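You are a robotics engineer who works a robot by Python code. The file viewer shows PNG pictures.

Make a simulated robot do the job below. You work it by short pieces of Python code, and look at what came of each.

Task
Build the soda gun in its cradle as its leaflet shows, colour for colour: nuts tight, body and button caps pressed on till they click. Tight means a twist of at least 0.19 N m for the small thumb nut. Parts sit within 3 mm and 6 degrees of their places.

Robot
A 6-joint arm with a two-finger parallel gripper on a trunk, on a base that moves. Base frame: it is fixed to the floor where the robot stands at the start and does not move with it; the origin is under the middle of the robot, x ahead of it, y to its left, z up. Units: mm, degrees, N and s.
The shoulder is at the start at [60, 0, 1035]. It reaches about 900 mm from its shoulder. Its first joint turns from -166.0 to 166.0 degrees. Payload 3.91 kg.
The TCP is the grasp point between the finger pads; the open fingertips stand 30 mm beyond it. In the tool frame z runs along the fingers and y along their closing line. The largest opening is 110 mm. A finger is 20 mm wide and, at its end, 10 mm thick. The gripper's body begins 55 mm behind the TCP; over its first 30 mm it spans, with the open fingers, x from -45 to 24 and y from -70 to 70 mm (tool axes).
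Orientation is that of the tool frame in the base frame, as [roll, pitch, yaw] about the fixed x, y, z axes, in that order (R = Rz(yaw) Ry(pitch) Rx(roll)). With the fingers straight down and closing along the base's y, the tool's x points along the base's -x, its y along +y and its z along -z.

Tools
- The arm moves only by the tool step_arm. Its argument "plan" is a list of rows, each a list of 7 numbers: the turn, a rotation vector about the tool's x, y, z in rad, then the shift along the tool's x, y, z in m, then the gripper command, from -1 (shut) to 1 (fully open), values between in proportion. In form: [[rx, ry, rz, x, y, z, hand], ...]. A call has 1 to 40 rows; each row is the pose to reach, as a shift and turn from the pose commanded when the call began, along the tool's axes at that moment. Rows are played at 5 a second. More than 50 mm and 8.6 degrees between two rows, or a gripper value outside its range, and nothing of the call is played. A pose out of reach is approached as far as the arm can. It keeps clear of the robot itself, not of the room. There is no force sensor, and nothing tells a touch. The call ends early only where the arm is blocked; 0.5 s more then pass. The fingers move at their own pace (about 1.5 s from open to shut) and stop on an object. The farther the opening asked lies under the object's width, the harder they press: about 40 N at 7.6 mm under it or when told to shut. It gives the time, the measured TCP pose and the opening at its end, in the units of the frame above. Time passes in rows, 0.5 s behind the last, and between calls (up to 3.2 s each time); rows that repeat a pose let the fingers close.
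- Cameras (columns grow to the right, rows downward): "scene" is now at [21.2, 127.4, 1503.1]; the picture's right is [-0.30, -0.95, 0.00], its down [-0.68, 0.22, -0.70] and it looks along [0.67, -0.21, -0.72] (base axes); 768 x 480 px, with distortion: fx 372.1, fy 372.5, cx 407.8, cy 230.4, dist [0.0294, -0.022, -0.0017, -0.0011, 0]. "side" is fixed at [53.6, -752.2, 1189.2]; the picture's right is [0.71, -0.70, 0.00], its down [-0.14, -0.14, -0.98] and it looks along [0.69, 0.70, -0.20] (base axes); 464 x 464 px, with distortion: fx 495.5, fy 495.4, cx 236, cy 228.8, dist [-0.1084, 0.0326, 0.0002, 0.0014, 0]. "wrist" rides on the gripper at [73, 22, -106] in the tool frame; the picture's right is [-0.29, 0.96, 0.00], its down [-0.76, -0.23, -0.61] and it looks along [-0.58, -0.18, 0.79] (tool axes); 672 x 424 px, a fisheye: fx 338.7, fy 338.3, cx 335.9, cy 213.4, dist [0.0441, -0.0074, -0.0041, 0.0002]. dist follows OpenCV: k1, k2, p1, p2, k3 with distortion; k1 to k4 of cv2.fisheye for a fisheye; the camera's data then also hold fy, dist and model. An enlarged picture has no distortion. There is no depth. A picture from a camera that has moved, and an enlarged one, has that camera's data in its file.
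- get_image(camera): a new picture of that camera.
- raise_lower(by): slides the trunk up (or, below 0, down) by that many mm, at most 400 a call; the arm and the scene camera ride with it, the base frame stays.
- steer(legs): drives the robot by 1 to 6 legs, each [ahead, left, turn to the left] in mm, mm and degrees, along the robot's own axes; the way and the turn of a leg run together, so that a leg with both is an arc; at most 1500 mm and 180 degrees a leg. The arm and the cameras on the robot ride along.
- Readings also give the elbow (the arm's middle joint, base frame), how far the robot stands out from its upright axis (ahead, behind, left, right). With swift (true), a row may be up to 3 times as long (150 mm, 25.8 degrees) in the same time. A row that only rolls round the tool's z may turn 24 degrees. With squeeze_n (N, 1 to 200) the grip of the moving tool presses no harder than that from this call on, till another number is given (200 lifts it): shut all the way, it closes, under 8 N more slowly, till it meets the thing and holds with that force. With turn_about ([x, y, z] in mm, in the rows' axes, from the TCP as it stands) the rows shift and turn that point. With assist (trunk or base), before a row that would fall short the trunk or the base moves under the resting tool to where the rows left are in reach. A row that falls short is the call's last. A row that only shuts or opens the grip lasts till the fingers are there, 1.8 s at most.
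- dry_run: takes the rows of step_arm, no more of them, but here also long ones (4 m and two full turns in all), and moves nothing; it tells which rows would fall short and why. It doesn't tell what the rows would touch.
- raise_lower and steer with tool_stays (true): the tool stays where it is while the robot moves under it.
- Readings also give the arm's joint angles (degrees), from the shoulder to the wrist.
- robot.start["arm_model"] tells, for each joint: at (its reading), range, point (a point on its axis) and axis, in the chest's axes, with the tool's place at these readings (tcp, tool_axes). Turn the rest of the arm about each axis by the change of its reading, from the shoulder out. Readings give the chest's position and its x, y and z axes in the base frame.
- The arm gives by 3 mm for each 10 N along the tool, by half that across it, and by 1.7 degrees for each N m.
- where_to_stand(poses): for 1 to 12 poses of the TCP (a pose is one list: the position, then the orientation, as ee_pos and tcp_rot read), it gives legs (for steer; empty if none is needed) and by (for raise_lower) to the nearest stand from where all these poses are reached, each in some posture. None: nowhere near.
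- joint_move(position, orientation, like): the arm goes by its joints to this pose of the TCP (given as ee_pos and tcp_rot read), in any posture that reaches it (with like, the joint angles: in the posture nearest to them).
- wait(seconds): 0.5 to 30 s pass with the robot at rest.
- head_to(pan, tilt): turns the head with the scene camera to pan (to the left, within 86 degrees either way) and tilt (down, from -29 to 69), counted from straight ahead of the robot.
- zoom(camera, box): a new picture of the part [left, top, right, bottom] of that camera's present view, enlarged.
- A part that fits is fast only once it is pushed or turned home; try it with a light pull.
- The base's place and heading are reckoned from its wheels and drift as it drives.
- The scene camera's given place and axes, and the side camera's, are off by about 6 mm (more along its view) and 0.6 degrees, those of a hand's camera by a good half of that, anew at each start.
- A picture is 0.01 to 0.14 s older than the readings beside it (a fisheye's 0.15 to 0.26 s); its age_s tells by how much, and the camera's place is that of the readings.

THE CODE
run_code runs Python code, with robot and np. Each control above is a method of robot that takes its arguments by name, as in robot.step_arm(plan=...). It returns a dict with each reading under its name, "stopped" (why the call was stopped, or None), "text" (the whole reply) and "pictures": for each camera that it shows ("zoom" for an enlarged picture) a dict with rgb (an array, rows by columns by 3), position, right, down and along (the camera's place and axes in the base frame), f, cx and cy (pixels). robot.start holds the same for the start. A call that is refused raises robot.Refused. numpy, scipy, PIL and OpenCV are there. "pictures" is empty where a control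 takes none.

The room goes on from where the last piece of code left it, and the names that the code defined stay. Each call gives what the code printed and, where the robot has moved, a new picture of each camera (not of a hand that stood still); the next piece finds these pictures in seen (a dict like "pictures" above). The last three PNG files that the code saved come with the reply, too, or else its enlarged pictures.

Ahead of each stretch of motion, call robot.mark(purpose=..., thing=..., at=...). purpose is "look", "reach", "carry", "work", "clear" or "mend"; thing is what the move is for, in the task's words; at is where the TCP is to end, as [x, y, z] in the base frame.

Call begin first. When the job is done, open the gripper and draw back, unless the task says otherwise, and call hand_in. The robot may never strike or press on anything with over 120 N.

Request:
begin()

```text
The code runs in /workdir/runs/start0.
time_s: 0.0
ee_pos: [378.6, -120.5, 1209.7]
tcp_rot: [-180.0, 0.1, -179.9]
grip_width: 110.3
joint angles: [21.0, 5.3, 0.0, 77.1, 0.0, 97.6, -21.0]
elbow: [63.6, -2.5, 1399.0]
trunk travel left (down, up): [-475.0, 115.0]
robot x, y, heading: [2.7, -0.2, -0.1]
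stands out: [428.0, 296.0, 296.0, 296.0]
chest position: [0.0, 0.7, 1034.0]
chest axes: [[1.0, 0.0, -0.0002], [0.0, 1.0, -0.0002], [0.0002, 0.0002, 1.0]]
head pan, tilt: [-17.7, 45.7]
at 0 s; pictures: scene, wrist, side
```

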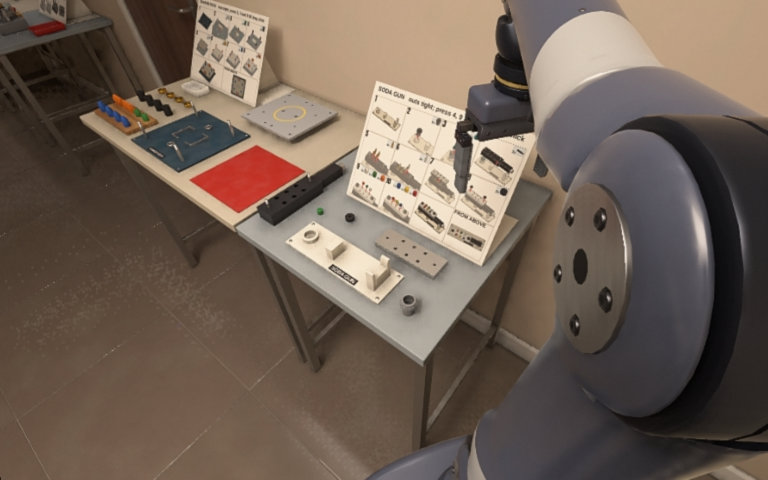

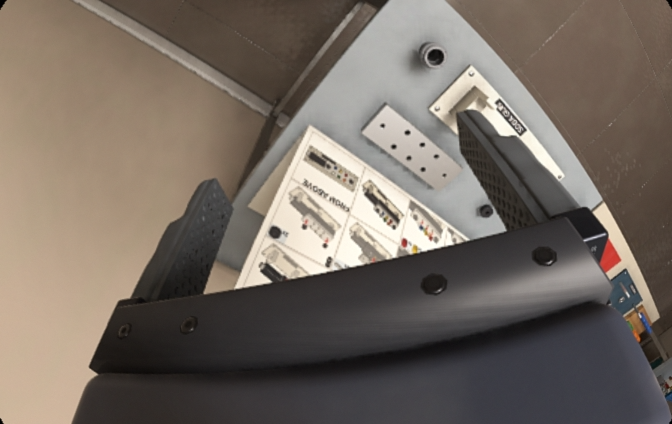

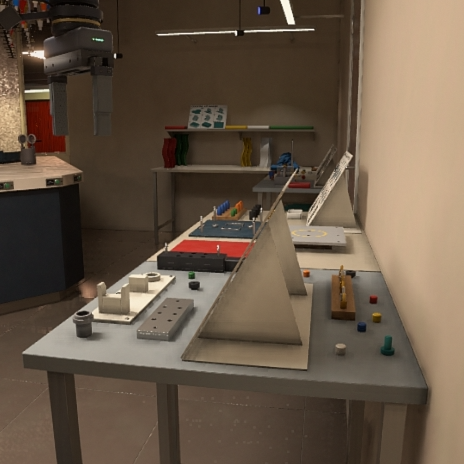

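```python
print({k:(v if k not in('pictures','text') else None) for k,v in robot.start.items()})
from PIL import Image
def Z(cam,box,name):
    r=robot.zoom(camera=cam,box=box)
    p=r['pictures']['zoom']
    Image.fromarray(p['rgb']).save(name)
    print(name,p['rgb'].shape,{k:v for k,v in p.items() if k!='rgb'})
    return p
z1=Z('scene',[340,70,540,270],'a.png')
z2=Z('scene',[250,150,450,330],'b.png')
z3=Z('side',[60,240,200,360],'c.png')
```

```text
{'stopped': None, 'text': None, 'time_s': 0.0, 'ee_pos': [378.6, -120.5, 1209.7], 'tcp_rot': [-180.0, 0.1, -179.9], 'grip_width': 110.3, 'joint angles': [21.0, 5.3, 0.0, 77.1, 0.0, 97.6, -21.0], 'elbow': [63.6, -2.5, 1399.0], 'trunk travel left (down, up)': [-475.0, 115.0], 'robot x, y, heading': [2.7, -0.2, -0.1], 'stands out': [428.0, 296.0, 296.0, 296.0], 'chest position': [0.0, 0.7, 1034.0], 'chest axes': [[1.0, 0.0, -0.0002], [0.0, 1.0, -0.0002], [0.0002, 0.0002, 1.0]], 'head pan, tilt': [-17.7, 45.7], 'pictures': None, 'arm_model': {'at': [21.0, 5.3, 0.0, 77.09, -0.01, 97.6, -20.96], 'range': [[-164.0, 164.0], [-84.0, 118.0], [0.0, 0.0], [2.0, 152.0], [-164.0, 164.0], [-115.0, 115.0], [-172.0, 172.0]], 'point': [[59.8, -0.2, -165.5], [59.8, -0.3, 0.2], [69.2, -3.9, 108.9], [63.2, -1.7, 365.4], [166.4, -41.3, 349.9], [377.8, -122.5, 380.2], [377.9, -122.5, 310.2]], 'axis': [[0.0002, 0.0002, -1.0], [0.3583, 0.9336, 0.0003], [0.0, 0.0, 0.0], [0.3583, 0.9336, 0.0003], [0.9254, -0.3552, 0.1324], [0.3583, 0.9336, 0.0002], [0.0002, 0.0001, -1.0]], 'slides': [False, False, False, False, False, False, False], 'tcp': [377.9, -122.4, 175.2], 'tool_axes': [[-1.0, 0.0006, -0.0002], [0.0006, 1.0, 0.0001], [0.0002, 0.0001, -1.0]]}}
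a.png (480, 768, 3) {'position': array([  21.2,  127.4, 1503.1]), 'right': array([-3.042e-01, -9.526e-01,  3.000e-04]), 'down': array([-0.6816,  0.2175, -0.6986]), 'along': array([ 0.6655, -0.2128, -0.7155]), 'f': 898.7, 'cx': 306.3, 'cy': 384.3, 'age_s': 0.019}
b.png (480, 768, 3) {'position': array([  21.2,  127.4, 1503.1]), 'right': array([-3.042e-01, -9.526e-01,  3.000e-04]), 'down': array([-0.6816,  0.2175, -0.6986]), 'along': array([ 0.6655, -0.2128, -0.7155]), 'f': 994.6, 'cx': 537.1, 'cy': 214.1, 'age_s': 0.019}
c.png (464, 464, 3) {'position': array([  53.6, -752.2, 1189.2]), 'right': array([ 0.7106, -0.7036,  0.    ]), 'down': array([-0.1425, -0.1439, -0.9793]), 'along': array([ 0.689 ,  0.6959, -0.2026]), 'f': 1596.3, 'cx': 580.1, 'cy': -2.4, 'age_s': 0.064}
at 0 s; pictures: a.png, b.png, c.png
```

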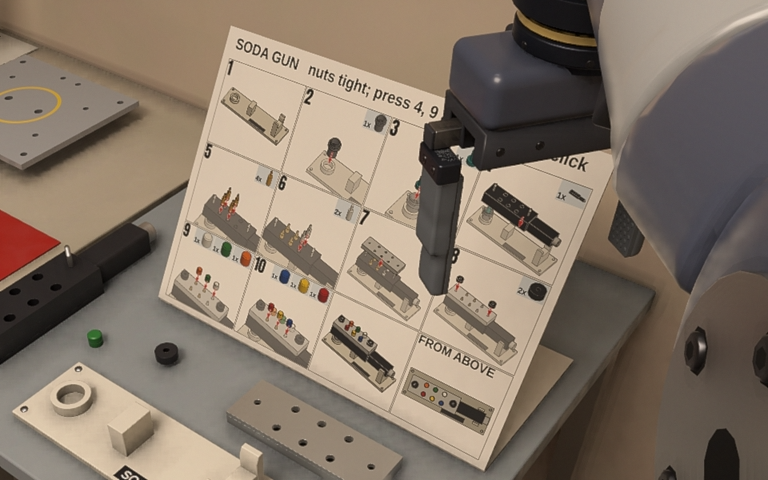

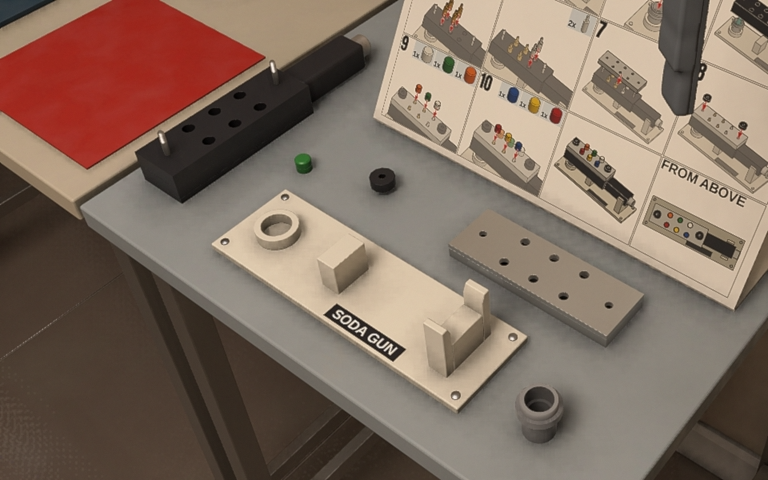

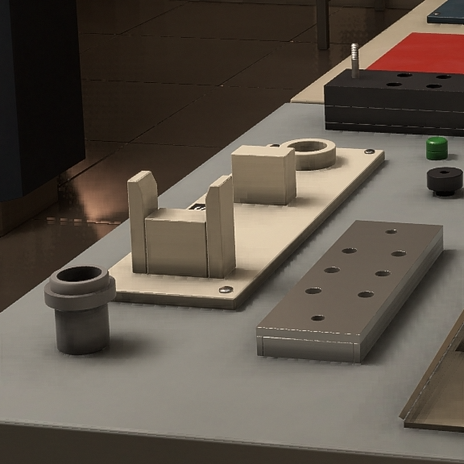

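```python
z1=Z('scene',[362,78,462,148],'a.png')
z2=Z('scene',[350,130,450,200],'b.png')
z3=Z('side',[290,240,420,370],'c.png')
```

```text
a.png (480, 768, 3) {'position': array([  21.2,  127.4, 1503.1]), 'right': array([-3.042e-01, -9.526e-01,  3.000e-04]), 'down': array([-0.6816,  0.2175, -0.6986]), 'along': array([ 0.6655, -0.2128, -0.7155]), 'f': 2580.1, 'cx': 354.5, 'cy': 1048.6, 'age_s': 0.019}
b.png (480, 768, 3) {'position': array([  21.2,  127.4, 1503.1]), 'right': array([-3.042e-01, -9.526e-01,  3.000e-04]), 'down': array([-0.6816,  0.2175, -0.6986]), 'along': array([ 0.6655, -0.2128, -0.7155]), 'f': 2564.2, 'cx': 437.5, 'cy': 688.9, 'age_s': 0.019}
c.png (464, 464, 3) {'position': array([  53.6, -752.2, 1189.2]), 'right': array([ 0.7106, -0.7036,  0.    ]), 'down': array([-0.1425, -0.1439, -0.9793]), 'along': array([ 0.689 ,  0.6959, -0.2026]), 'f': 1716.9, 'cx': -187.5, 'cy': -37.7, 'age_s': 0.064}
at 0 s; pictures: a.png, b.png, c.png
```

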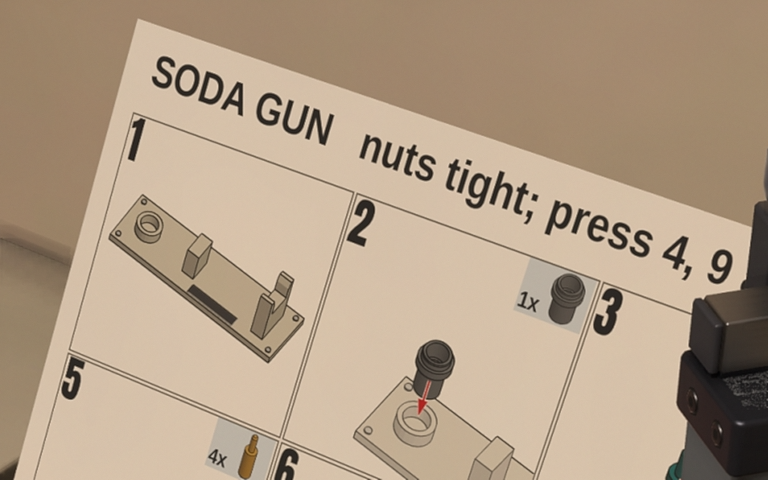

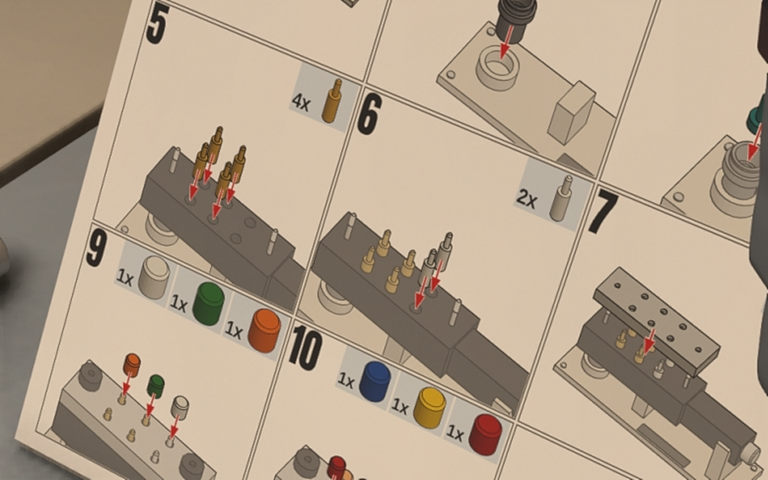

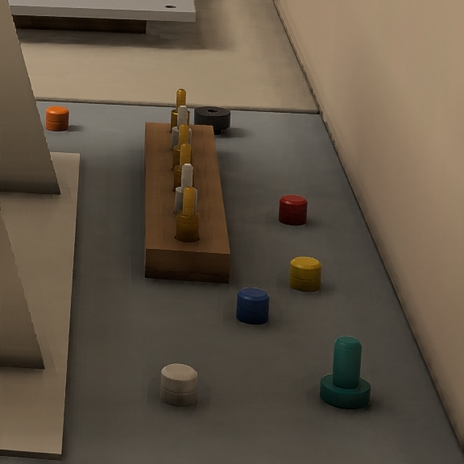

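```python
z1=Z('scene',[430,110,540,190],'a.png')
z2=Z('scene',[410,170,520,260],'b.png')
z3=Z('scene',[345,160,445,230],'c.png')
```

```text
a.png (480, 768, 3) {'position': array([  21.2,  127.4, 1503.1]), 'right': array([-3.042e-01, -9.526e-01,  3.000e-04]), 'down': array([-0.6816,  0.2175, -0.6986]), 'along': array([ 0.6655, -0.2128, -0.7155]), 'f': 2243.3, 'cx': -80.3, 'cy': 721.7, 'age_s': 0.019}
b.png (480, 768, 3) {'position': array([  21.2,  127.4, 1503.1]), 'right': array([-3.042e-01, -9.526e-01,  3.000e-04]), 'down': array([-0.6816,  0.2175, -0.6986]), 'along': array([ 0.6655, -0.2128, -0.7155]), 'f': 1990.0, 'cx': 78.5, 'cy': 321.9, 'age_s': 0.019}
c.png (480, 768, 3) {'position': array([  21.2,  127.4, 1503.1]), 'right': array([-3.042e-01, -9.526e-01,  3.000e-04]), 'down': array([-0.6816,  0.2175, -0.6986]), 'along': array([ 0.6655, -0.2128, -0.7155]), 'f': 2557.8, 'cx': 471.6, 'cy': 482.3, 'age_s': 0.019}
at 0 s; pictures: a.png, b.png, c.png
```

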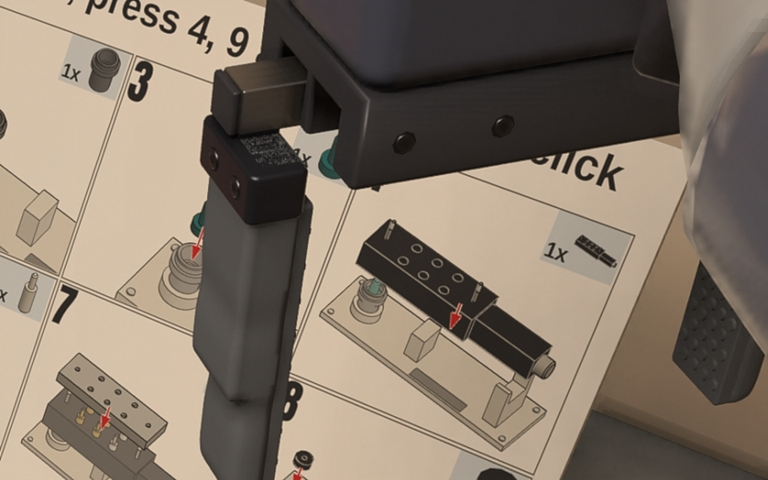

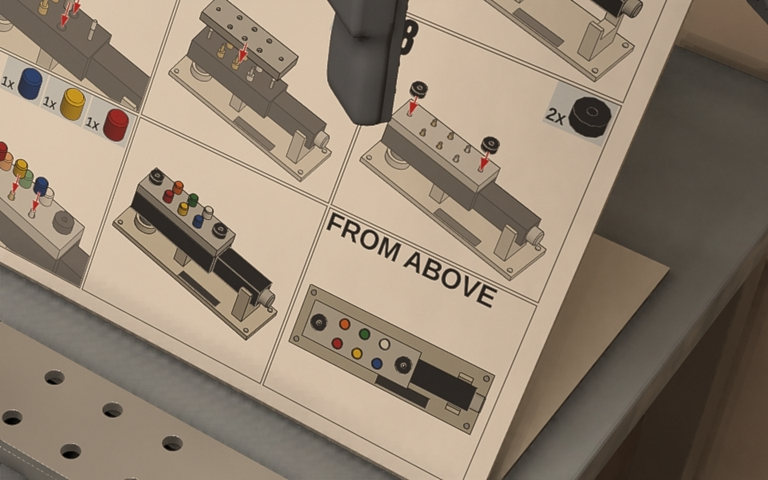

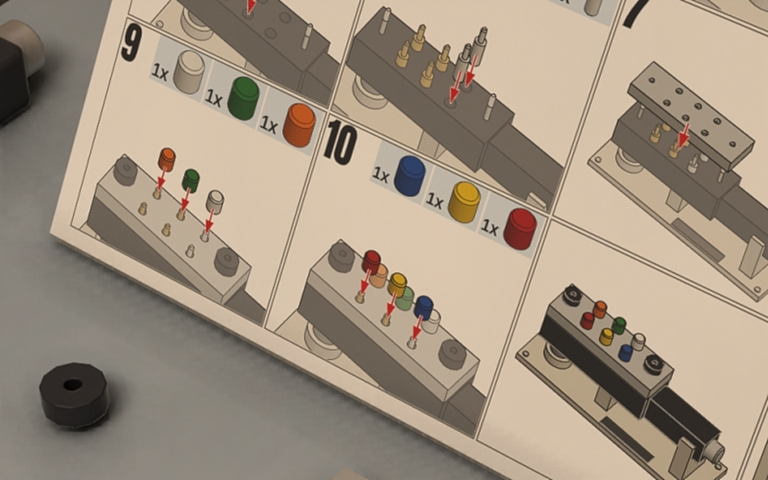

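```python
import cv2, json
from scipy.spatial.transform import Rotation as Rot
from scipy.optimize import least_squares
np.set_printoptions(precision=2,suppress=True,linewidth=160)
for k,p in robot.start['pictures'].items(): print(k,{a:b for a,b in p.items() if a!='rgb'})
def camR(p): return np.array([p['right'],p['down'],p['along']],float)
def orthR(p):
    U,S,V=np.linalg.svd(camR(p)); return U@V
def ray(p,uv):
    u,v=uv
    f=p['f']; fy=p.get('fy',f)
    if p.get('dist') is not None and np.any(np.array(p['dist'])!=0):
        K=np.array([[f,0,p['cx']],[0,fy,p['cy']],[0,0,1.]])
        pt=np.array([[[u,v]]],float)
        if 'fish' in str(p.get('model','')): x,y=cv2.fisheye.undistortPoints(pt,K,np.array(p['dist'],float))[0,0]
        else: x,y=cv2.undistortPoints(pt,K,np.array(p['dist'],float))[0,0]
    else: x,y=(u-p['cx'])/f,(v-p['cy'])/fy
    d=orthR(p).T@np.array([x,y,1.]); return np.array(p['position'],float),d/np.linalg.norm(d)
def proj(p,X):
    X=np.atleast_2d(np.array(X,float))
    c=(X-np.array(p['position']))@orthR(p).T
    f=p['f']; fy=p.get('fy',f)
    K=np.array([[f,0,p['cx']],[0,fy,p['cy']],[0,0,1.]])
    if p.get('dist') is not None and np.any(np.array(p['dist'])!=0):
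        if 'fish' in str(p.get('model','')): o=cv2.fisheye.projectPoints(c[None],np.zeros(3),np.zeros(3),K,np.array(p['dist'],float))[0][0]
        else: o=cv2.projectPoints(c,np.zeros(3),np.zeros(3),K,np.array(p['dist'],float))[0][:,0]
    else: o=np.c_[f*c[:,0]/c[:,2]+p['cx'],fy*c[:,1]/c[:,2]+p['cy']]
    return o if len(o)>1 else o[0]
def onz(p,uv,z):
    o,d=ray(p,uv); return o+d*(z-o[2])/d[2]
def tri(*obs):
    A=np.zeros((3,3));b=np.zeros(3);rs=[]
    for p,uv in obs:
        o,d=ray(p,uv); M=np.eye(3)-np.outer(d,d); A+=M;b+=M@o;rs.append((o,M))
    X=np.linalg.solve(A,b)
    return X,[round(float(np.linalg.norm(M@(X-o))),2) for o,M in rs]
sb=Z('scene',[250,150,450,330],'b.png')
sc=Z('side',[60,240,200,360],'c.png')
pts={'screw_near_R':((513,337),(226,289)),'screw farL':((285,197),(370,151)),'green':((303,159),(437,140)),'nut':((383,175),(445,172)),'platehole_R':((609,305),(318,318)),'platehole_L':((483,234),(391,231)),'nozzle':((540,399),(80,274)),'stud':((162,132),(354,44))}
for k,(a,b) in pts.items(): print(k,tri((sb,a),(sc,b)))
S=robot.start['pictures']
print('corner',tri((S['scene'],(423,362)),(S['side'],(23,353))))
print('corner',tri((S['scene'],(552,192)),(S['side'],(427,389))))
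print('leaf top L',tri((S['scene'],(376,81)),(S['side'],(297,168))))
print('leaf bot R',tri((S['scene'],(482,265)),(S['side'],(182,357))))
```

```text
scene {'position': array([  21.2,  127.4, 1503.1]), 'right': array([-0.3 , -0.95,  0.  ]), 'down': array([-0.68,  0.22, -0.7 ]), 'along': array([ 0.67, -0.21, -0.72]), 'f': 372.1, 'cx': 407.8, 'cy': 230.4, 'fy': 372.5, 'dist': array([ 0.03, -0.02, -0.  , -0.  ,  0.  ]), 'model': 'radial', 'age_s': 0.019}
wrist {'position': array([ 305.9,  -99.3, 1315.7]), 'right': array([0.29, 0.96, 0.  ]), 'down': array([ 0.76, -0.23,  0.61]), 'along': array([ 0.58, -0.18, -0.79]), 'f': 338.7, 'cx': 335.9, 'cy': 213.4, 'fy': 338.3, 'dist': array([ 0.04, -0.01, -0.  ,  0.  ]), 'model': 'fisheye', 'age_s': 0.227}
side {'position': array([  53.6, -752.2, 1189.2]), 'right': array([ 0.71, -0.7 ,  0.  ]), 'down': array([-0.14, -0.14, -0.98]), 'along': array([ 0.69,  0.7 , -0.2 ]), 'f': 495.5, 'cx': 236.0, 'cy': 228.8, 'fy': 495.4, 'dist': array([-0.11,  0.03,  0.  ,  0.  ,  0.  ]), 'model': 'radial', 'age_s': 0.064}
b.png (480, 768, 3) {'position': array([  21.2,  127.4, 1503.1]), 'right': array([-0.3 , -0.95,  0.  ]), 'down': array([-0.68,  0.22, -0.7 ]), 'along': array([ 0.67, -0.21, -0.72]), 'f': 994.6, 'cx': 537.1, 'cy': 214.1, 'age_s': 0.019}
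c.png (464, 464, 3) {'position': array([  53.6, -752.2, 1189.2]), 'right': array([ 0.71, -0.7 ,  0.  ]), 'down': array([-0.14, -0.14, -0.98]), 'along': array([ 0.69,  0.7 , -0.2 ]), 'f': 1596.3, 'cx': 580.1, 'cy': -2.4, 'age_s': 0.064}
screw_near_R (array([507.69,  -7.12, 843.98]), [2.17, 2.17])
screw farL (array([730.7 , 150.6 , 842.79]), [1.09, 1.09])
green (array([774.07, 126.54, 846.99]), [1.2, 1.2])
nut (array([724.05,  57.2 , 850.03]), [0.74, 0.74])
platehole_R (array([509.98, -92.42, 851.47]), [2.32, 2.32])
platehole_L (array([621.1 , -13.27, 851.13]), [1.92, 1.92])
nozzle (array([422.9 ,  -3.19, 875.53]), [2.06, 2.06])
stud (array([790.35, 245.64, 897.98]), [0.12, 0.12])
corner (array([313.27,   4.61, 832.78]), [4.24, 4.24])
corner (array([ 668.64, -503.58,  833.46]), [3.72, 3.72])
leaf top L (array([ 911.3 ,  -74.92, 1099.88]), [0.82, 0.82])
leaf bot R (array([ 483.09, -197.85,  842.51]), [2.95, 2.95])
at 0 s; pictures: b.png, c.png
```

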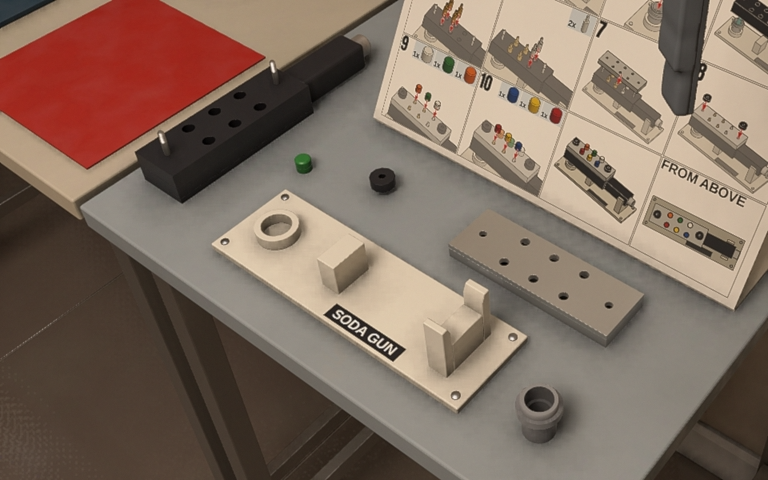

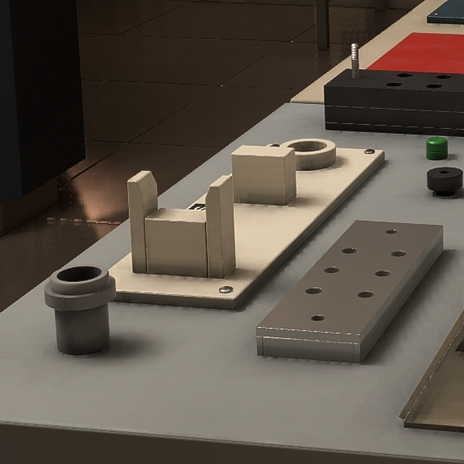

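```python
th=np.radians(35.0); ea=np.array([np.cos(th),np.sin(th),0]); eb=np.array([np.sin(th),-np.cos(th),0]); O=np.array([313,5,0.])
def T(X): X=np.array(X,float); return np.array([(X-O)@ea,(X-O)@eb,X[2]])
def W(a,b,z): return O+a*ea+b*eb+np.array([0,0,z])
sd=Z('side',[290,240,420,370],'c.png')
for k,uv,z in [('white',(179,372),846),('blue',(253,295),846),('yellow',(306,263),846),('red',(293,201),846),('orange',(57,111),846),('nut2',(212,112),849),('diff',(345,395),838),('rack_nl',(146,278),835),('rack_nr',(229,281),835),('rack_fl',(145,123),853),('rack_fr',(214,125),853),('foot_nr',(62,455),836),('foot_fr',(80,154),836),('tab_far_r',(319,113),835)]:
    X=onz(sd,uv,z); print(k,X,T(X))
for k,uv,z in [('screwNR',(513,337),843),('screw2',(455,395),843),('screw3',(225,242),843),('screw4',(285,197),843),('ring',(276,222),853),('green',(303,159),846),('nut',(383,175),849),('plateR',(609,305),851),('plateL',(483,234),851),('nozzle',(540,399),875),('stud1',(162,132),897),('stud2',(273,62),897),('tabL',(82,207),835),('leafL',(374,118),840),('leafR',(735,309),840),('bodyend',(362,45),855)]:
    X=onz(sb,uv,z); print(k,X,T(X))
print(T([911.3,-74.9,1099.9]),T([0,0,0]),T([53.6,-752.2,1189]),T([378,-120,1210]))
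sl=Z('side',[160,150,330,380],'a.png')
s3=Z('side',[320,255,370,325],'b.png')
```

```text
c.png (464, 464, 3) {'position': array([  53.6, -752.2, 1189.2]), 'right': array([ 0.71, -0.7 ,  0.  ]), 'down': array([-0.14, -0.14, -0.98]), 'along': array([ 0.69,  0.7 , -0.2 ]), 'f': 1716.9, 'cx': -187.5, 'cy': -37.7, 'age_s': 0.064}
white [ 688.24 -349.91  846.  ] [103.81 505.96 846.  ]
blue [ 791.67 -325.76  846.  ] [202.39 545.5  846.  ]
yellow [ 850.24 -322.42  846.  ] [252.28 576.36 846.  ]
red [ 933.18 -266.88  846.  ] [352.08 578.44 846.  ]
orange [982.57 -55.68 846.  ] [513.68 433.76 846.  ]
nut2 [1048.33 -138.28  849.  ] [520.16 539.13 849.  ]
diff [ 736.28 -407.23  838.  ] [110.28 580.46 838.  ]
rack_nl [ 794.94 -259.03  835.  ] [243.34 492.71 835.  ]
rack_nr [ 823.07 -292.8   835.  ] [247.01 536.51 835.  ]
rack_fl [ 982.94 -128.12  853.  ] [472.43 493.3  853.  ]
rack_fr [1011.67 -162.9   853.  ] [476.01 538.28 853.  ]
foot_nr [ 602.39 -348.78  836.  ] [ 34.13 455.79 836.  ]
foot_fr [ 941.2 -106.5  836. ] [450.64 451.66 836.  ]
tab_far_r [1141.48 -168.22  835.  ] [579.3  617.09 835.  ]
screwNR [505.77  -6.63 843.  ] [151.24 120.1  843.  ]
screw2 [465.09  53.31 843.  ] [152.3   47.66 843.  ]
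screw3 [687.26 210.24 843.  ] [424.3   46.54 843.  ]
screw4 [728.92 150.82 843.  ] [424.34 119.12 843.  ]
ring [688.26 162.6  853.  ] [397.79  86.14 853.  ]
green [773.43 126.82 846.  ] [447.04 164.3  846.  ]
nut [724.1   57.32 849.  ] [366.77 192.94 849.  ]
plateR [507.51 -91.62 851.  ] [103.91 190.71 851.  ]
plateL [618.68 -12.58 851.  ] [240.31 189.73 851.  ]
nozzle [420.83  -2.7  875.  ] [ 83.91  68.16 875.  ]
stud1 [791.78 245.82 897.  ] [530.33  77.35 897.  ]
stud2 [868.03 134.3  897.  ] [528.82 212.43 897.  ]
tabL [782.29 335.71 835.  ] [574.11  -1.73 835.  ]
leafL [820.59  48.04 840.  ] [440.48 255.89 840.  ]
leafR [ 478.95 -196.11  840.  ] [ 20.59 259.92 840.  ]
bodyend [927.96  38.31 855.  ] [522.85 325.44 855.  ]
[ 444.27  408.62 1099.9 ] [-259.26 -175.43    0.  ] [-646.8   471.48 1189.  ] [ -18.45  139.68 1210.  ]
a.png (464, 464, 3) {'position': array([  53.6, -752.2, 1189.2]), 'right': array([ 0.71, -0.7 ,  0.  ]), 'down': array([-0.14, -0.14, -0.98]), 'along': array([ 0.69,  0.7 , -0.2 ]), 'f': 988.7, 'cx': 213.9, 'cy': 158.2, 'age_s': 0.064}
b.png (464, 464, 3) {'position': array([  53.6, -752.2, 1189.2]), 'right': array([ 0.71, -0.7 ,  0.  ]), 'down': array([-0.14, -0.14, -0.98]), 'along': array([ 0.69,  0.7 , -0.2 ]), 'f': 3237.3, 'cx': -485.6, 'cy': -171.9, 'age_s': 0.064}
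at 0 s; pictures: c.png, a.png, b.png
```

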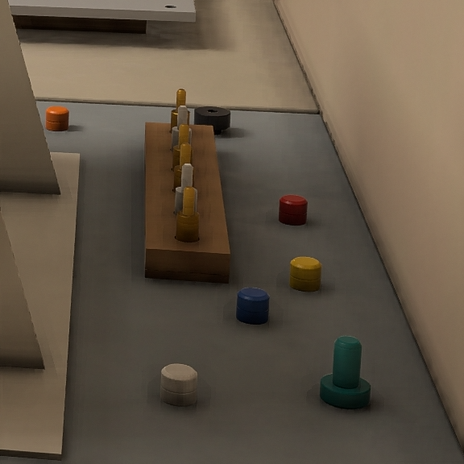

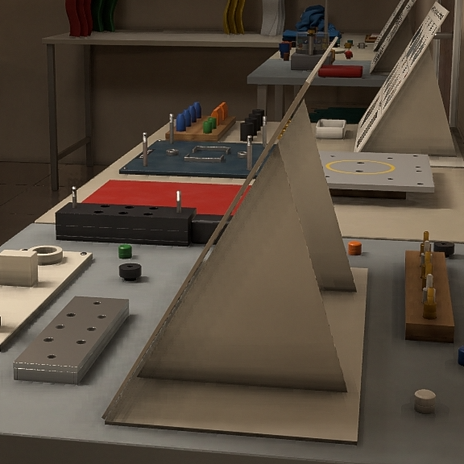

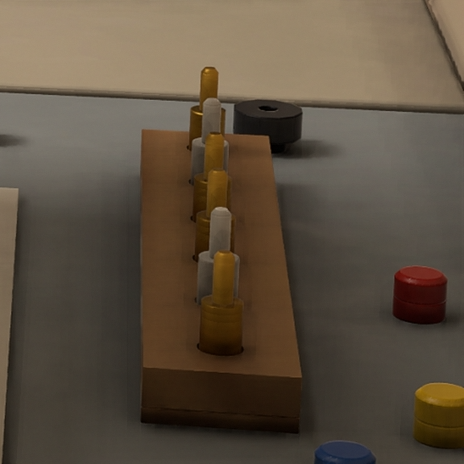

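```python
def Rdown(psi,tilt=0.):
    # psi: table-frame heading (deg, 0=+a, 90=+b) of the tool's -x (away from camera); tilt: fingers lean that way
    f=np.cos(np.radians(psi))*ea+np.sin(np.radians(psi))*eb
    x=-f; z=np.array([0,0,-1.]); t=np.radians(tilt)
    z2=np.cos(t)*z+np.sin(t)*f; x2=np.cos(t)*x+np.sin(t)*z
    return np.c_[x2,np.cross(z2,x2),z2]
def rpy(R): return Rot.from_matrix(R).as_euler('xyz',degrees=True)
def wts(lst):
    r=robot.where_to_stand(poses=[[float(v) for v in list(W(a,b,z))+list(rpy(Rdown(ps,t)))] for a,b,z,ps,t in lst])
    legs=r.get('legs'); out=''
    if legs is not None:
        x,y,h=2.7,-0.2,0.
        for l in legs:
            t=np.radians(l[2]); hh=np.radians(h)
            if abs(t)<1e-6: dx,dy=l[0],l[1]
            else: dx=(l[0]*np.sin(t)-l[1]*(1-np.cos(t)))/t; dy=(l[0]*(1-np.cos(t))+l[1]*np.sin(t))/t
            x+=dx*np.cos(hh)-dy*np.sin(hh); y+=dx*np.sin(hh)+dy*np.cos(hh); h+=l[2]
        out=(T([x,y,0]),h)
    print(lst,'->',r['text'],out)
for l in [[(520,539,868,0,0)],[(520,539,868,90,0)],[(352,578,868,0,0)],[(454,515,890,0,0)],[(514,434,868,90,0)],[(110,580,875,0,0)],[(529,150,875,90,0)],[(520,539,868,90,30)]]: wts(l)
z1=Z('scene',[220,200,560,480],'a.png')
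z2=Z('side',[0,300,464,464],'b.png')
```

```text
[(520, 539, 868, 0, 0)] -> legs: None
by: None 
[(520, 539, 868, 90, 0)] -> legs: None
by: None 
[(352, 578, 868, 0, 0)] -> legs: None
by: None 
[(454, 515, 890, 0, 0)] -> legs: None
by: None 
[(514, 434, 868, 90, 0)] -> legs: [[450.0, 375.0, 0.0]]
by: 0.0 (array([ 326.54, -222.79,    0.  ]), 0.0)
[(110, 580, 875, 0, 0)] -> legs: [[150.0, -300.0, 0.0]]
by: 0.0 (array([-306.37,  158.06,    0.  ]), 0.0)
[(529, 150, 875, 90, 0)] -> legs: [[225.0, 300.0, 0.0]]
by: 0.0 (array([  99.22, -290.41,    0.  ]), 0.0)
[(520, 539, 868, 90, 30)] -> legs: [[450.0, 375.0, 0.0]]
by: 0.0 (array([ 326.54, -222.79,    0.  ]), 0.0)
a.png (480, 768, 3) {'position': array([  21.2,  127.4, 1503.1]), 'right': array([-0.3 , -0.95,  0.  ]), 'down': array([-0.68,  0.22, -0.7 ]), 'along': array([ 0.67, -0.21, -0.72]), 'f': 641.6, 'cx': 413.7, 'cy': 52.2, 'age_s': 0.019}
b.png (464, 464, 3) {'position': array([  53.6, -752.2, 1189.2]), 'right': array([ 0.71, -0.7 ,  0.  ]), 'down': array([-0.14, -0.14, -0.98]), 'along': array([ 0.69,  0.7 , -0.2 ]), 'f': 473.3, 'cx': 236.8, 'cy': 225.9, 'age_s': 0.064}
at 0 s; pictures: scene, wrist, side, a.png, b.png
```

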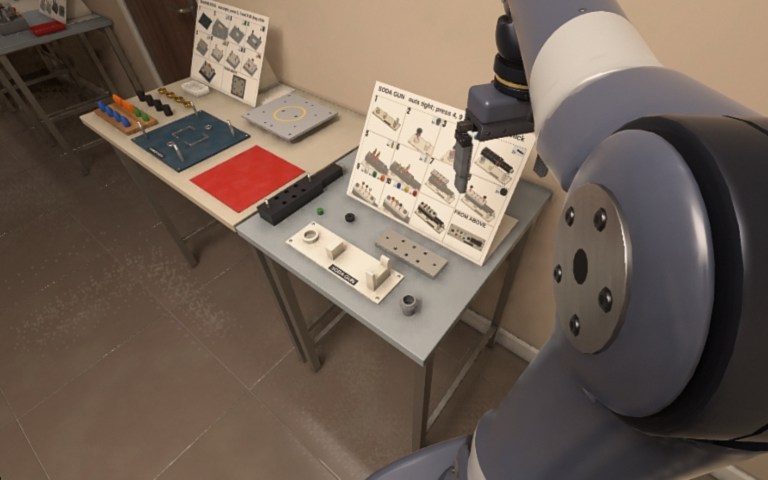

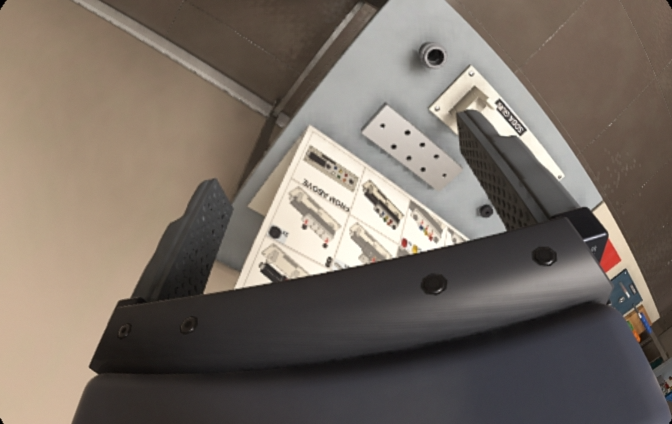

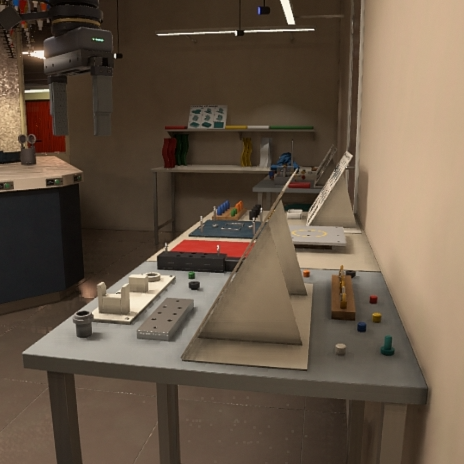

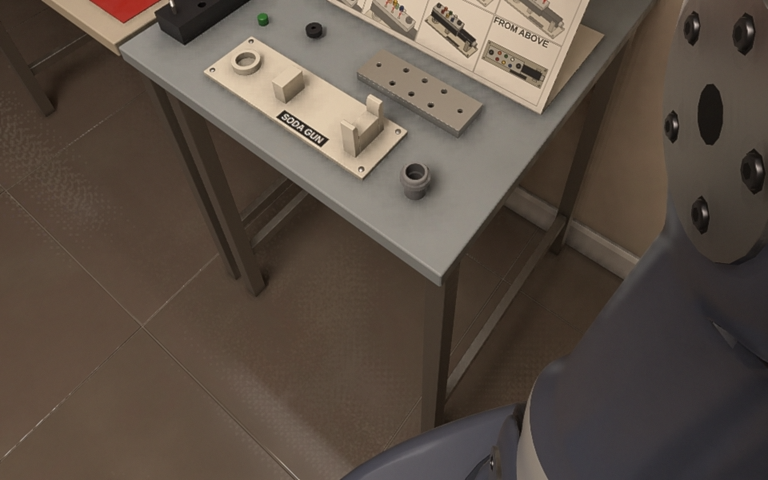

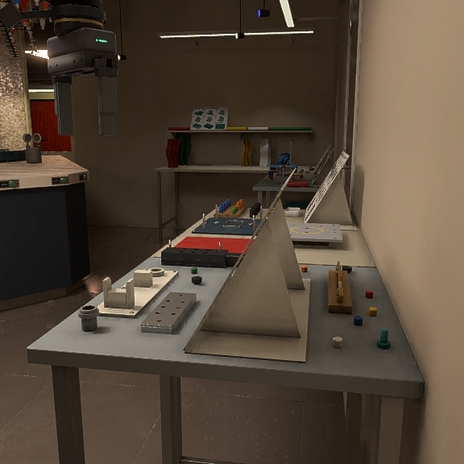

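```python
np.set_printoptions(precision=4,suppress=True,linewidth=160)
w=seen['wrist']; print({a:b for a,b in w.items() if a!='rgb'})
w0=robot.start['pictures']['wrist']; print({a:b for a,b in w0.items() if a!='rgb'})
r=robot.get_image(camera='wrist'); print(r['text']); print(r.keys())
np.set_printoptions(precision=2,suppress=True,linewidth=160)
for k,uv,z in [('FRleg foot',(433,428),0),('FLleg foot',(256,296),0),('BR leg foot',(556,253),0),('baseboard bottom',(600,268),0),('baseboard bottom',(515,212),0),('base edge',(345,478),300),('base edge',(440,425),300),('base edge',(520,404),300)]:
    X=onz(z1,uv,z); print(k,X,T(X))
def ona(p,uv,a):
    o,d=ray(p,uv); t=(a-T(o)[0])/(d@ea); return T(o+t*d)
for uv in [(52,390),(81,390),(387,420),(406,420)]: print(uv,ona(z2,uv,25))
zz=Z('wrist',[380,20,620,260],'a.png')
zz2=Z('wrist',[100,140,300,340],'b.png')
```

```text
{'position': array([ 305.9,  -99.3, 1315.7]), 'right': array([0.2921, 0.9564, 0.0001]), 'down': array([ 0.7588, -0.2318,  0.6087]), 'along': array([ 0.5822, -0.1777, -0.7934]), 'f': 338.7, 'cx': 335.9, 'cy': 213.4, 'fy': 338.3, 'dist': array([ 0.0441, -0.0074, -0.0041,  0.0002]), 'model': 'fisheye', 'age_s': 0.227}
{'position': array([ 305.9,  -99.3, 1315.7]), 'right': array([0.2921, 0.9564, 0.0001]), 'down': array([ 0.7588, -0.2318,  0.6087]), 'along': array([ 0.5822, -0.1777, -0.7934]), 'f': 338.7, 'cx': 335.9, 'cy': 213.4, 'fy': 338.3, 'dist': array([ 0.0441, -0.0074, -0.0041,  0.0002]), 'model': 'fisheye', 'age_s': 0.227}
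taken
dict_keys(['stopped', 'text', 'taken', 'pictures'])
FRleg foot [364.76 -25.     0.  ] [25.19 54.26  0.  ]
FLleg foot [758.53 286.78   0.  ] [526.58  24.73   0.  ]
BR leg foot [ 640.19 -445.43    0.  ] [  9.66 556.64   0.  ]
baseboard bottom [ 571.36 -530.88    0.  ] [-95.73 587.16   0.  ]
baseboard bottom [ 777.71 -394.79    0.  ] [151.36 594.03   0.  ]
base edge [271.86 161.65 300.  ] [  56.15 -151.92  300.  ]
base edge [296.85  -7.18 300.  ] [-20.22   0.71 300.  ]
base edge [ 285.48 -147.87  300.  ] [-110.22  109.44  300.  ]
(52, 390) [ 25.    26.33 747.64]
(81, 390) [ 25.    80.62 753.42]
(387, 420) [ 25.   580.46 756.71]
(406, 420) [ 25.   607.69 759.99]
a.png (672, 672, 3) {'position': array([ 305.9,  -99.3, 1315.7]), 'right': array([0.29, 0.96, 0.  ]), 'down': array([ 0.76, -0.23,  0.61]), 'along': array([ 0.58, -0.18, -0.79]), 'f': 605.5, 'cx': -79.7, 'cy': 538.4, 'age_s': 0.227}
b.png (672, 672, 3) {'position': array([ 305.9,  -99.3, 1315.7]), 'right': array([0.29, 0.96, 0.  ]), 'down': array([ 0.76, -0.23,  0.61]), 'along': array([ 0.58, -0.18, -0.79]), 'f': 892.6, 'cx': 766.8, 'cy': 245.1, 'age_s': 0.227}
at 0 s; pictures: a.png, b.png
```

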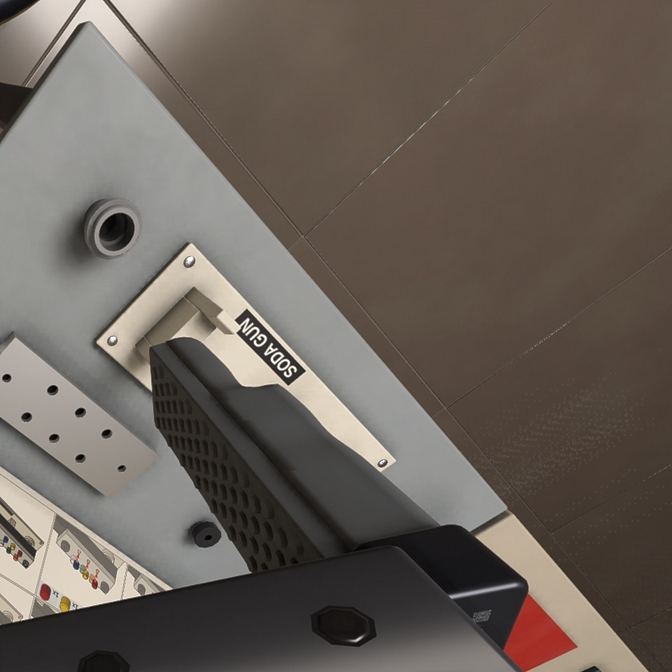

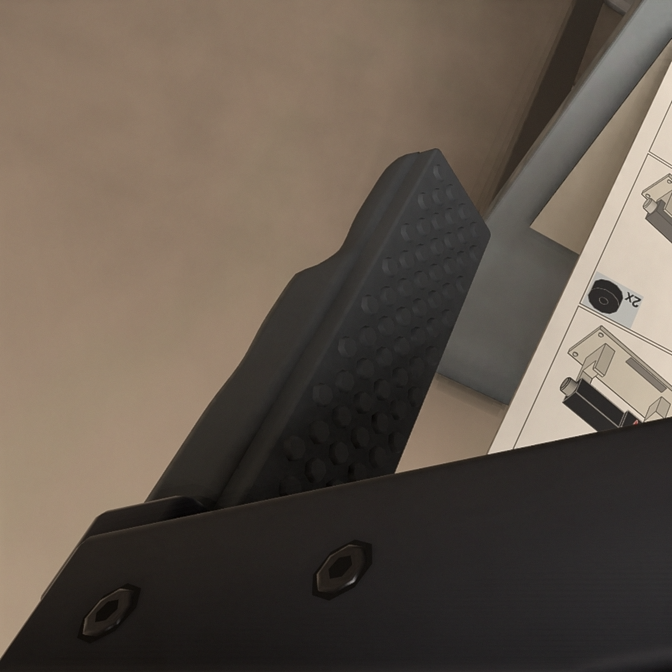

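```python
from scipy.spatial.transform import Slerp
import pickle,copy
class St: pass
st=St(); st.r=robot.start; st.p=np.array(robot.start['ee_pos'],float); st.R=Rot.from_euler('xyz',robot.start['tcp_rot'],degrees=True).as_matrix()
st.cp=st.p.copy(); st.cR=st.R.copy(); st.g=110.; st.log=[]
# nominal camera mount in tool frame
w0=robot.start['pictures']['wrist']
Rct=orthR(w0)@st.R
print('Rct',np.round(Rct,4), (np.array(w0['position'])-st.p)@st.R)
def upd(r,pr=True):
    st.r=r; st.p=np.array(r['ee_pos'],float); st.R=Rot.from_euler('xyz',r['tcp_rot'],degrees=True).as_matrix()
    st.log.append(({k:v for k,v in r.items() if k not in('pictures','text')},st.cp.copy(),st.cR.copy(),{a:b for a,b in r['pictures']['wrist'].items() if a!='rgb'} if r.get('pictures') and 'wrist' in r['pictures'] else None))
    if pr: print('t',r['time_s'],'stop',r['stopped'],'T',T(st.p),'err',T(st.p)-T(st.cp),'rerr',Rot.from_matrix(st.R@st.cR.T).as_rotvec(degrees=True),'grip',r['grip_width'],'q',r['joint angles'])
def path(wps,v=42.,w=7.5,blend=30.,acc=16.,p0=None,R0=None,g0=None,vend=None):
    # wps: list of (pos,R,grip) ; returns list of (p,R,g) rows, smooth
    P=[st.cp if p0 is None else p0];Rs=[st.cR if R0 is None else R0];G=[st.g if g0 is None else g0]
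    for p,R,g in wps:
        P.append(P[-1] if p is None else np.array(p,float));Rs.append(Rs[-1] if R is None else R);G.append(G[-1] if g is None else g)
    L=[max(np.linalg.norm(P[i+1]-P[i]),np.degrees(Rot.from_matrix(Rs[i].T@Rs[i+1]).magnitude())*v/w,1e-3) for i in range(len(P)-1)]
    s=np.r_[0,np.cumsum(L)]; P=np.array(P); sl=Slerp(s,Rot.from_matrix(np.array(Rs)))
    tot=s[-1]
    u=np.linspace(0,tot,2001); vv=np.minimum(v,np.minimum(np.sqrt(2*acc*(u+1e-9)),np.sqrt(2*acc*0.6*(tot-u+1e-9))))
    t=np.r_[0,np.cumsum(2*np.diff(u)/(vv[1:]+vv[:-1]))]; n=max(1,int(np.ceil(t[-1])))
    us=np.interp(np.arange(1,n+1)*t[-1]/n,t,u); us[-1]=tot
    out=[]
    for x in us:
        h=min(blend,x,tot-x); xs=np.clip(x+np.linspace(-h,h,9),0,tot)
        p=np.array([np.interp(xs,s,P[:,k]).mean() for k in range(3)])
        out.append((p,sl(xs).mean().as_matrix(),float(np.interp(x,s,G))))
    return out
def torows(seq):
    return [[float(x) for x in list(Rot.from_matrix(st.cR.T@R).as_rotvec())+list(st.cR.T@(p-st.cp)/1000)+[np.clip(g/55-1,-1,1)]] for p,R,g in seq]
def play(seq,pr=True,**kw):
    for i in range(0,len(seq),40):
        c=seq[i:i+40]
        r=robot.step_arm(plan=torows(c),**kw)
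        st.cp,st.cR,st.g=c[-1][0].copy(),c[-1][1].copy(),c[-1][2]
        upd(r,pr)
        if r['stopped']: print(r['text']); break
    return r
def go(wps,kw={},**k): return play(path(wps,**k),**kw)
def mark(purpose,thing,p): robot.mark(purpose=purpose,thing=thing,at=[round(float(x),1) for x in p])
def wz(c,h,name=None,cam='wrist'):
    r=robot.zoom(camera=cam,box=[int(round(x)) for x in (c[0]-h,c[1]-h,c[0]+h,c[1]+h)]); p=r['pictures']['zoom']
    p['tp']=st.p.copy(); p['tR']=st.R.copy(); p['cam']=cam
    if name: Image.fromarray(p['rgb']).save(name)
    return p
mark('reach','nozzle',W(84,68,885))
r=go([(W(84,68,975),Rdown(35),60)])
print(r['text']); print(r['pictures'].keys())
```

```text
Rct [[-0.29  0.96  0.  ]
 [-0.76 -0.23 -0.61]
 [-0.58 -0.18  0.79]] [  72.48   21.33 -106.13]
t 2.8 stop None T [ 82.04  68.68 975.  ] err [-1.96  0.68  0.  ] rerr [ 0.1  0.3 -0.1] grip 60.1 q [0.7, 19.6, 0.0, 103.2, 0.1, 57.5, -0.7]
time_s: 2.8
ee_pos: [419.6, -4.2, 975.0]
tcp_rot: [179.9, -0.3, 179.9]
grip_width: 60.1
joint angles: [0.7, 19.6, 0.0, 103.2, 0.1, 57.5, -0.7]
elbow: [154.0, -0.0, 1385.8]
joints allow a turn about the tool's z of: [170.0, -170.0]
trunk travel left (down, up): [-475.0, 115.0]
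robot x, y, heading: [2.7, -0.2, -0.1]
stands out: [465.0, 296.0, 296.0, 296.0]
chest position: [0.2, 0.9, 1034.0]
chest axes: [[1.0, 0.0, -0.0004], [0.0, 1.0, -0.0004], [0.0004, 0.0004, 1.0]]
head pan, tilt: [-17.7, 45.7]
dict_keys([])
at 3 s; pictures: scene, wrist, side
```

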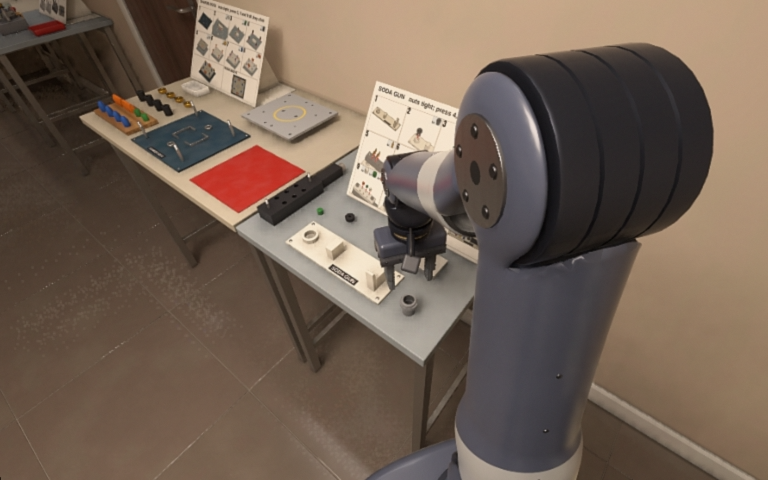

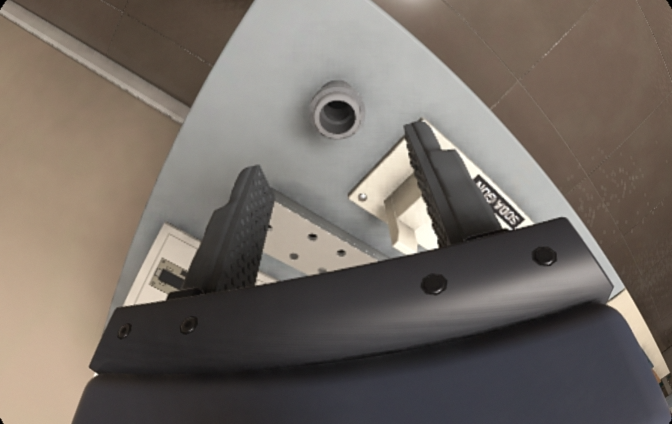

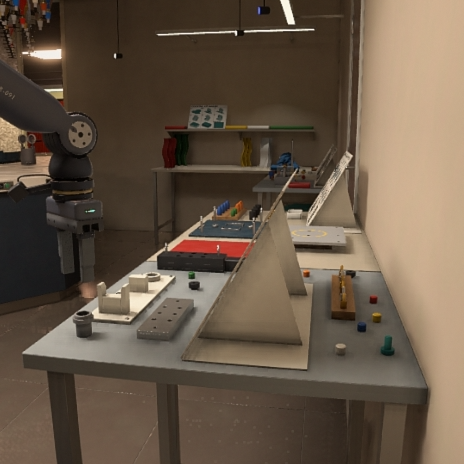

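```python
np.set_printoptions(precision=4,suppress=True,linewidth=160)
w=seen['wrist']; print({a:b for a,b in w.items() if a!='rgb'})
print(orthR(w)@st.R,(np.array(w['position'])-st.p)@st.R); print(Rct)
np.set_printoptions(precision=2,suppress=True,linewidth=160)
n1=wz((337,110),40,'a.png')
f1=wz((335,170),110,'b.png')
s1=wz((65,190),130,'c.png','side')
print({a:b for a,b in s1.items() if a!='rgb'})
```

```text
{'position': array([ 348.1,   17.3, 1081.4]), 'right': array([0.2916, 0.9565, 0.0007]), 'down': array([ 0.7618, -0.2327,  0.6045]), 'along': array([ 0.5784, -0.1758, -0.7966]), 'f': 338.7, 'cx': 335.9, 'cy': 213.4, 'fy': 338.3, 'dist': array([ 0.0441, -0.0074, -0.0041,  0.0002]), 'model': 'fisheye', 'age_s': 0.233}
[[-0.29    0.957  -0.0005]
 [-0.7591 -0.2303 -0.6089]
 [-0.5829 -0.1762  0.7932]] [  72.0935   21.5602 -105.9865]
[[-0.2938  0.9559  0.0004]
 [-0.7594 -0.2331 -0.6074]
 [-0.5805 -0.1787  0.7944]]
Traceback (most recent call last):
  File "code9", line 8, in <module>
    s1=wz((65,190),130,'c.png','side')
  File "code8", line 45, in wz
    r=robot.zoom(camera=cam,box=[int(round(x)) for x in (c[0]-h,c[1]-h,c[0]+h,c[1]+h)]); p=r['pictures']['zoom']
Refused: -65 is not a number from 0 to 464
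at 3 s; pictures: a.png, b.png
```

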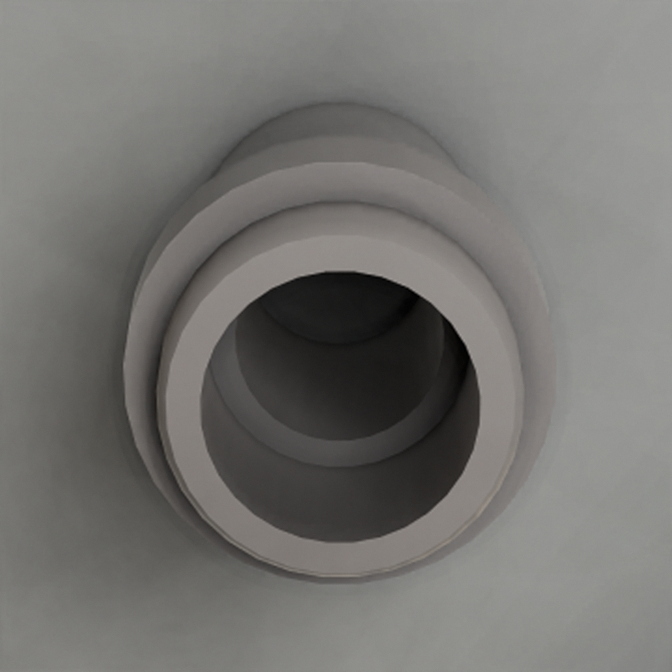

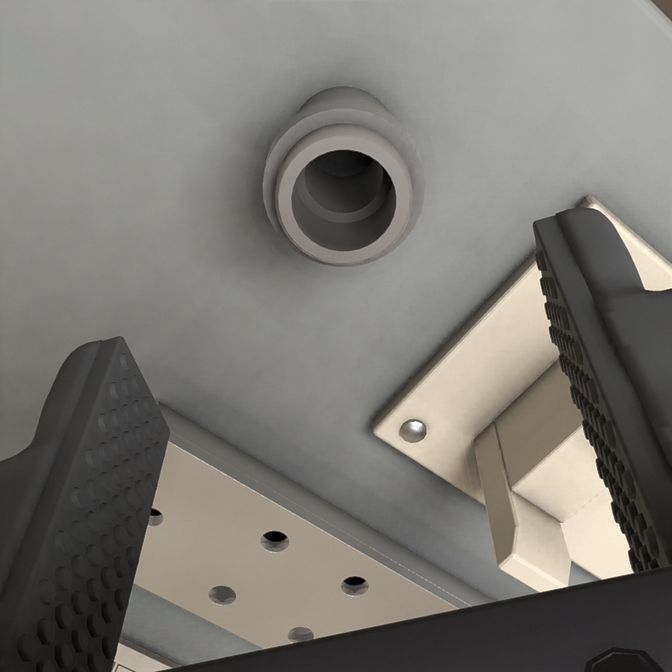

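```python
def wz(c,h,name=None,cam='wrist'):
    Wd,Hd={'wrist':(672,424),'side':(464,464),'scene':(768,480)}[cam]
    hx=h*1.6 if cam=='scene' else h
    hx=min(hx,Wd/2);hy=min(h,Hd/2)
    cx=np.clip(c[0],hx,Wd-hx);cy=np.clip(c[1],hy,Hd-hy)
    r=robot.zoom(camera=cam,box=[int(round(x)) for x in (cx-hx,cy-hy,cx+hx,cy+hy)]); p=r['pictures']['zoom']
    p['cam']=cam
    if name: Image.fromarray(p['rgb']).save(name)
    return p
al=np.radians(16.85); ct=0.7938; s_=np.sqrt(1-ct**2)
Rn=np.array([[-np.sin(al),np.cos(al),0],[-ct*np.cos(al),-ct*np.sin(al),-s_],[-s_*np.cos(al),-s_*np.sin(al),ct]]); tn=np.array([72.6,21.8,-106.0])
def toolpose(p):
    R=orthR(p).T@Rn; return np.array(p['position'])-R@tn,R
cal=np.zeros(6)
def C(p,c=None,tool=False):
    # corrected wrist picture, in base frame or in tool frame
    c=cal if c is None else c
    tp,R=(np.zeros(3),np.eye(3)) if tool else toolpose(p)
    Rc=Rn@Rot.from_rotvec(c[:3],degrees=True).as_matrix().T@R.T
    q=dict(p); q['position']=tp+R@(tn+c[3:]); q['right'],q['down'],q['along']=Rc; return q
for p in (w0,w): 
    tp,R=toolpose(p); print(tp,rpy(R))
def ony(p,uv,y):
    o,d=ray(p,uv); return o+d*(y-o[1])/d[1]
for p,uv,y in [(zz,(150,348),55.15),(zz,(153,425),55.15),(zz2,(438,149),-55.15),(zz2,(490,237),-55.15),(f1,(121,337),-30.05),(f1,(168,436),-30.05),(f1,(533,222),30.05)]:
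    print(uv,onz(C(p,tool=True),uv,30))
s1=wz((120,190),120,'c.png','side')
f2=wz((255,185),30,'a.png'); f3=wz((415,140),30,'b.png')
```

```text
[ 378.52 -121.28 1209.75] [-179.99    0.04  179.87]
[420.21  -4.42 975.05] [179.89  -0.24 179.89]
(150, 348) [10.04 57.58 30.  ]
(153, 425) [-9.98 56.95 30.  ]
(438, 149) [ 10.32 -57.98  30.  ]
(490, 237) [ -9.97 -58.34  30.  ]
(121, 337) [ 10.3  -34.38  30.  ]
(168, 436) [-10.27 -34.85  30.  ]
(533, 222) [10.3  33.61 30.  ]
at 3 s; pictures: c.png, a.png, b.png
```

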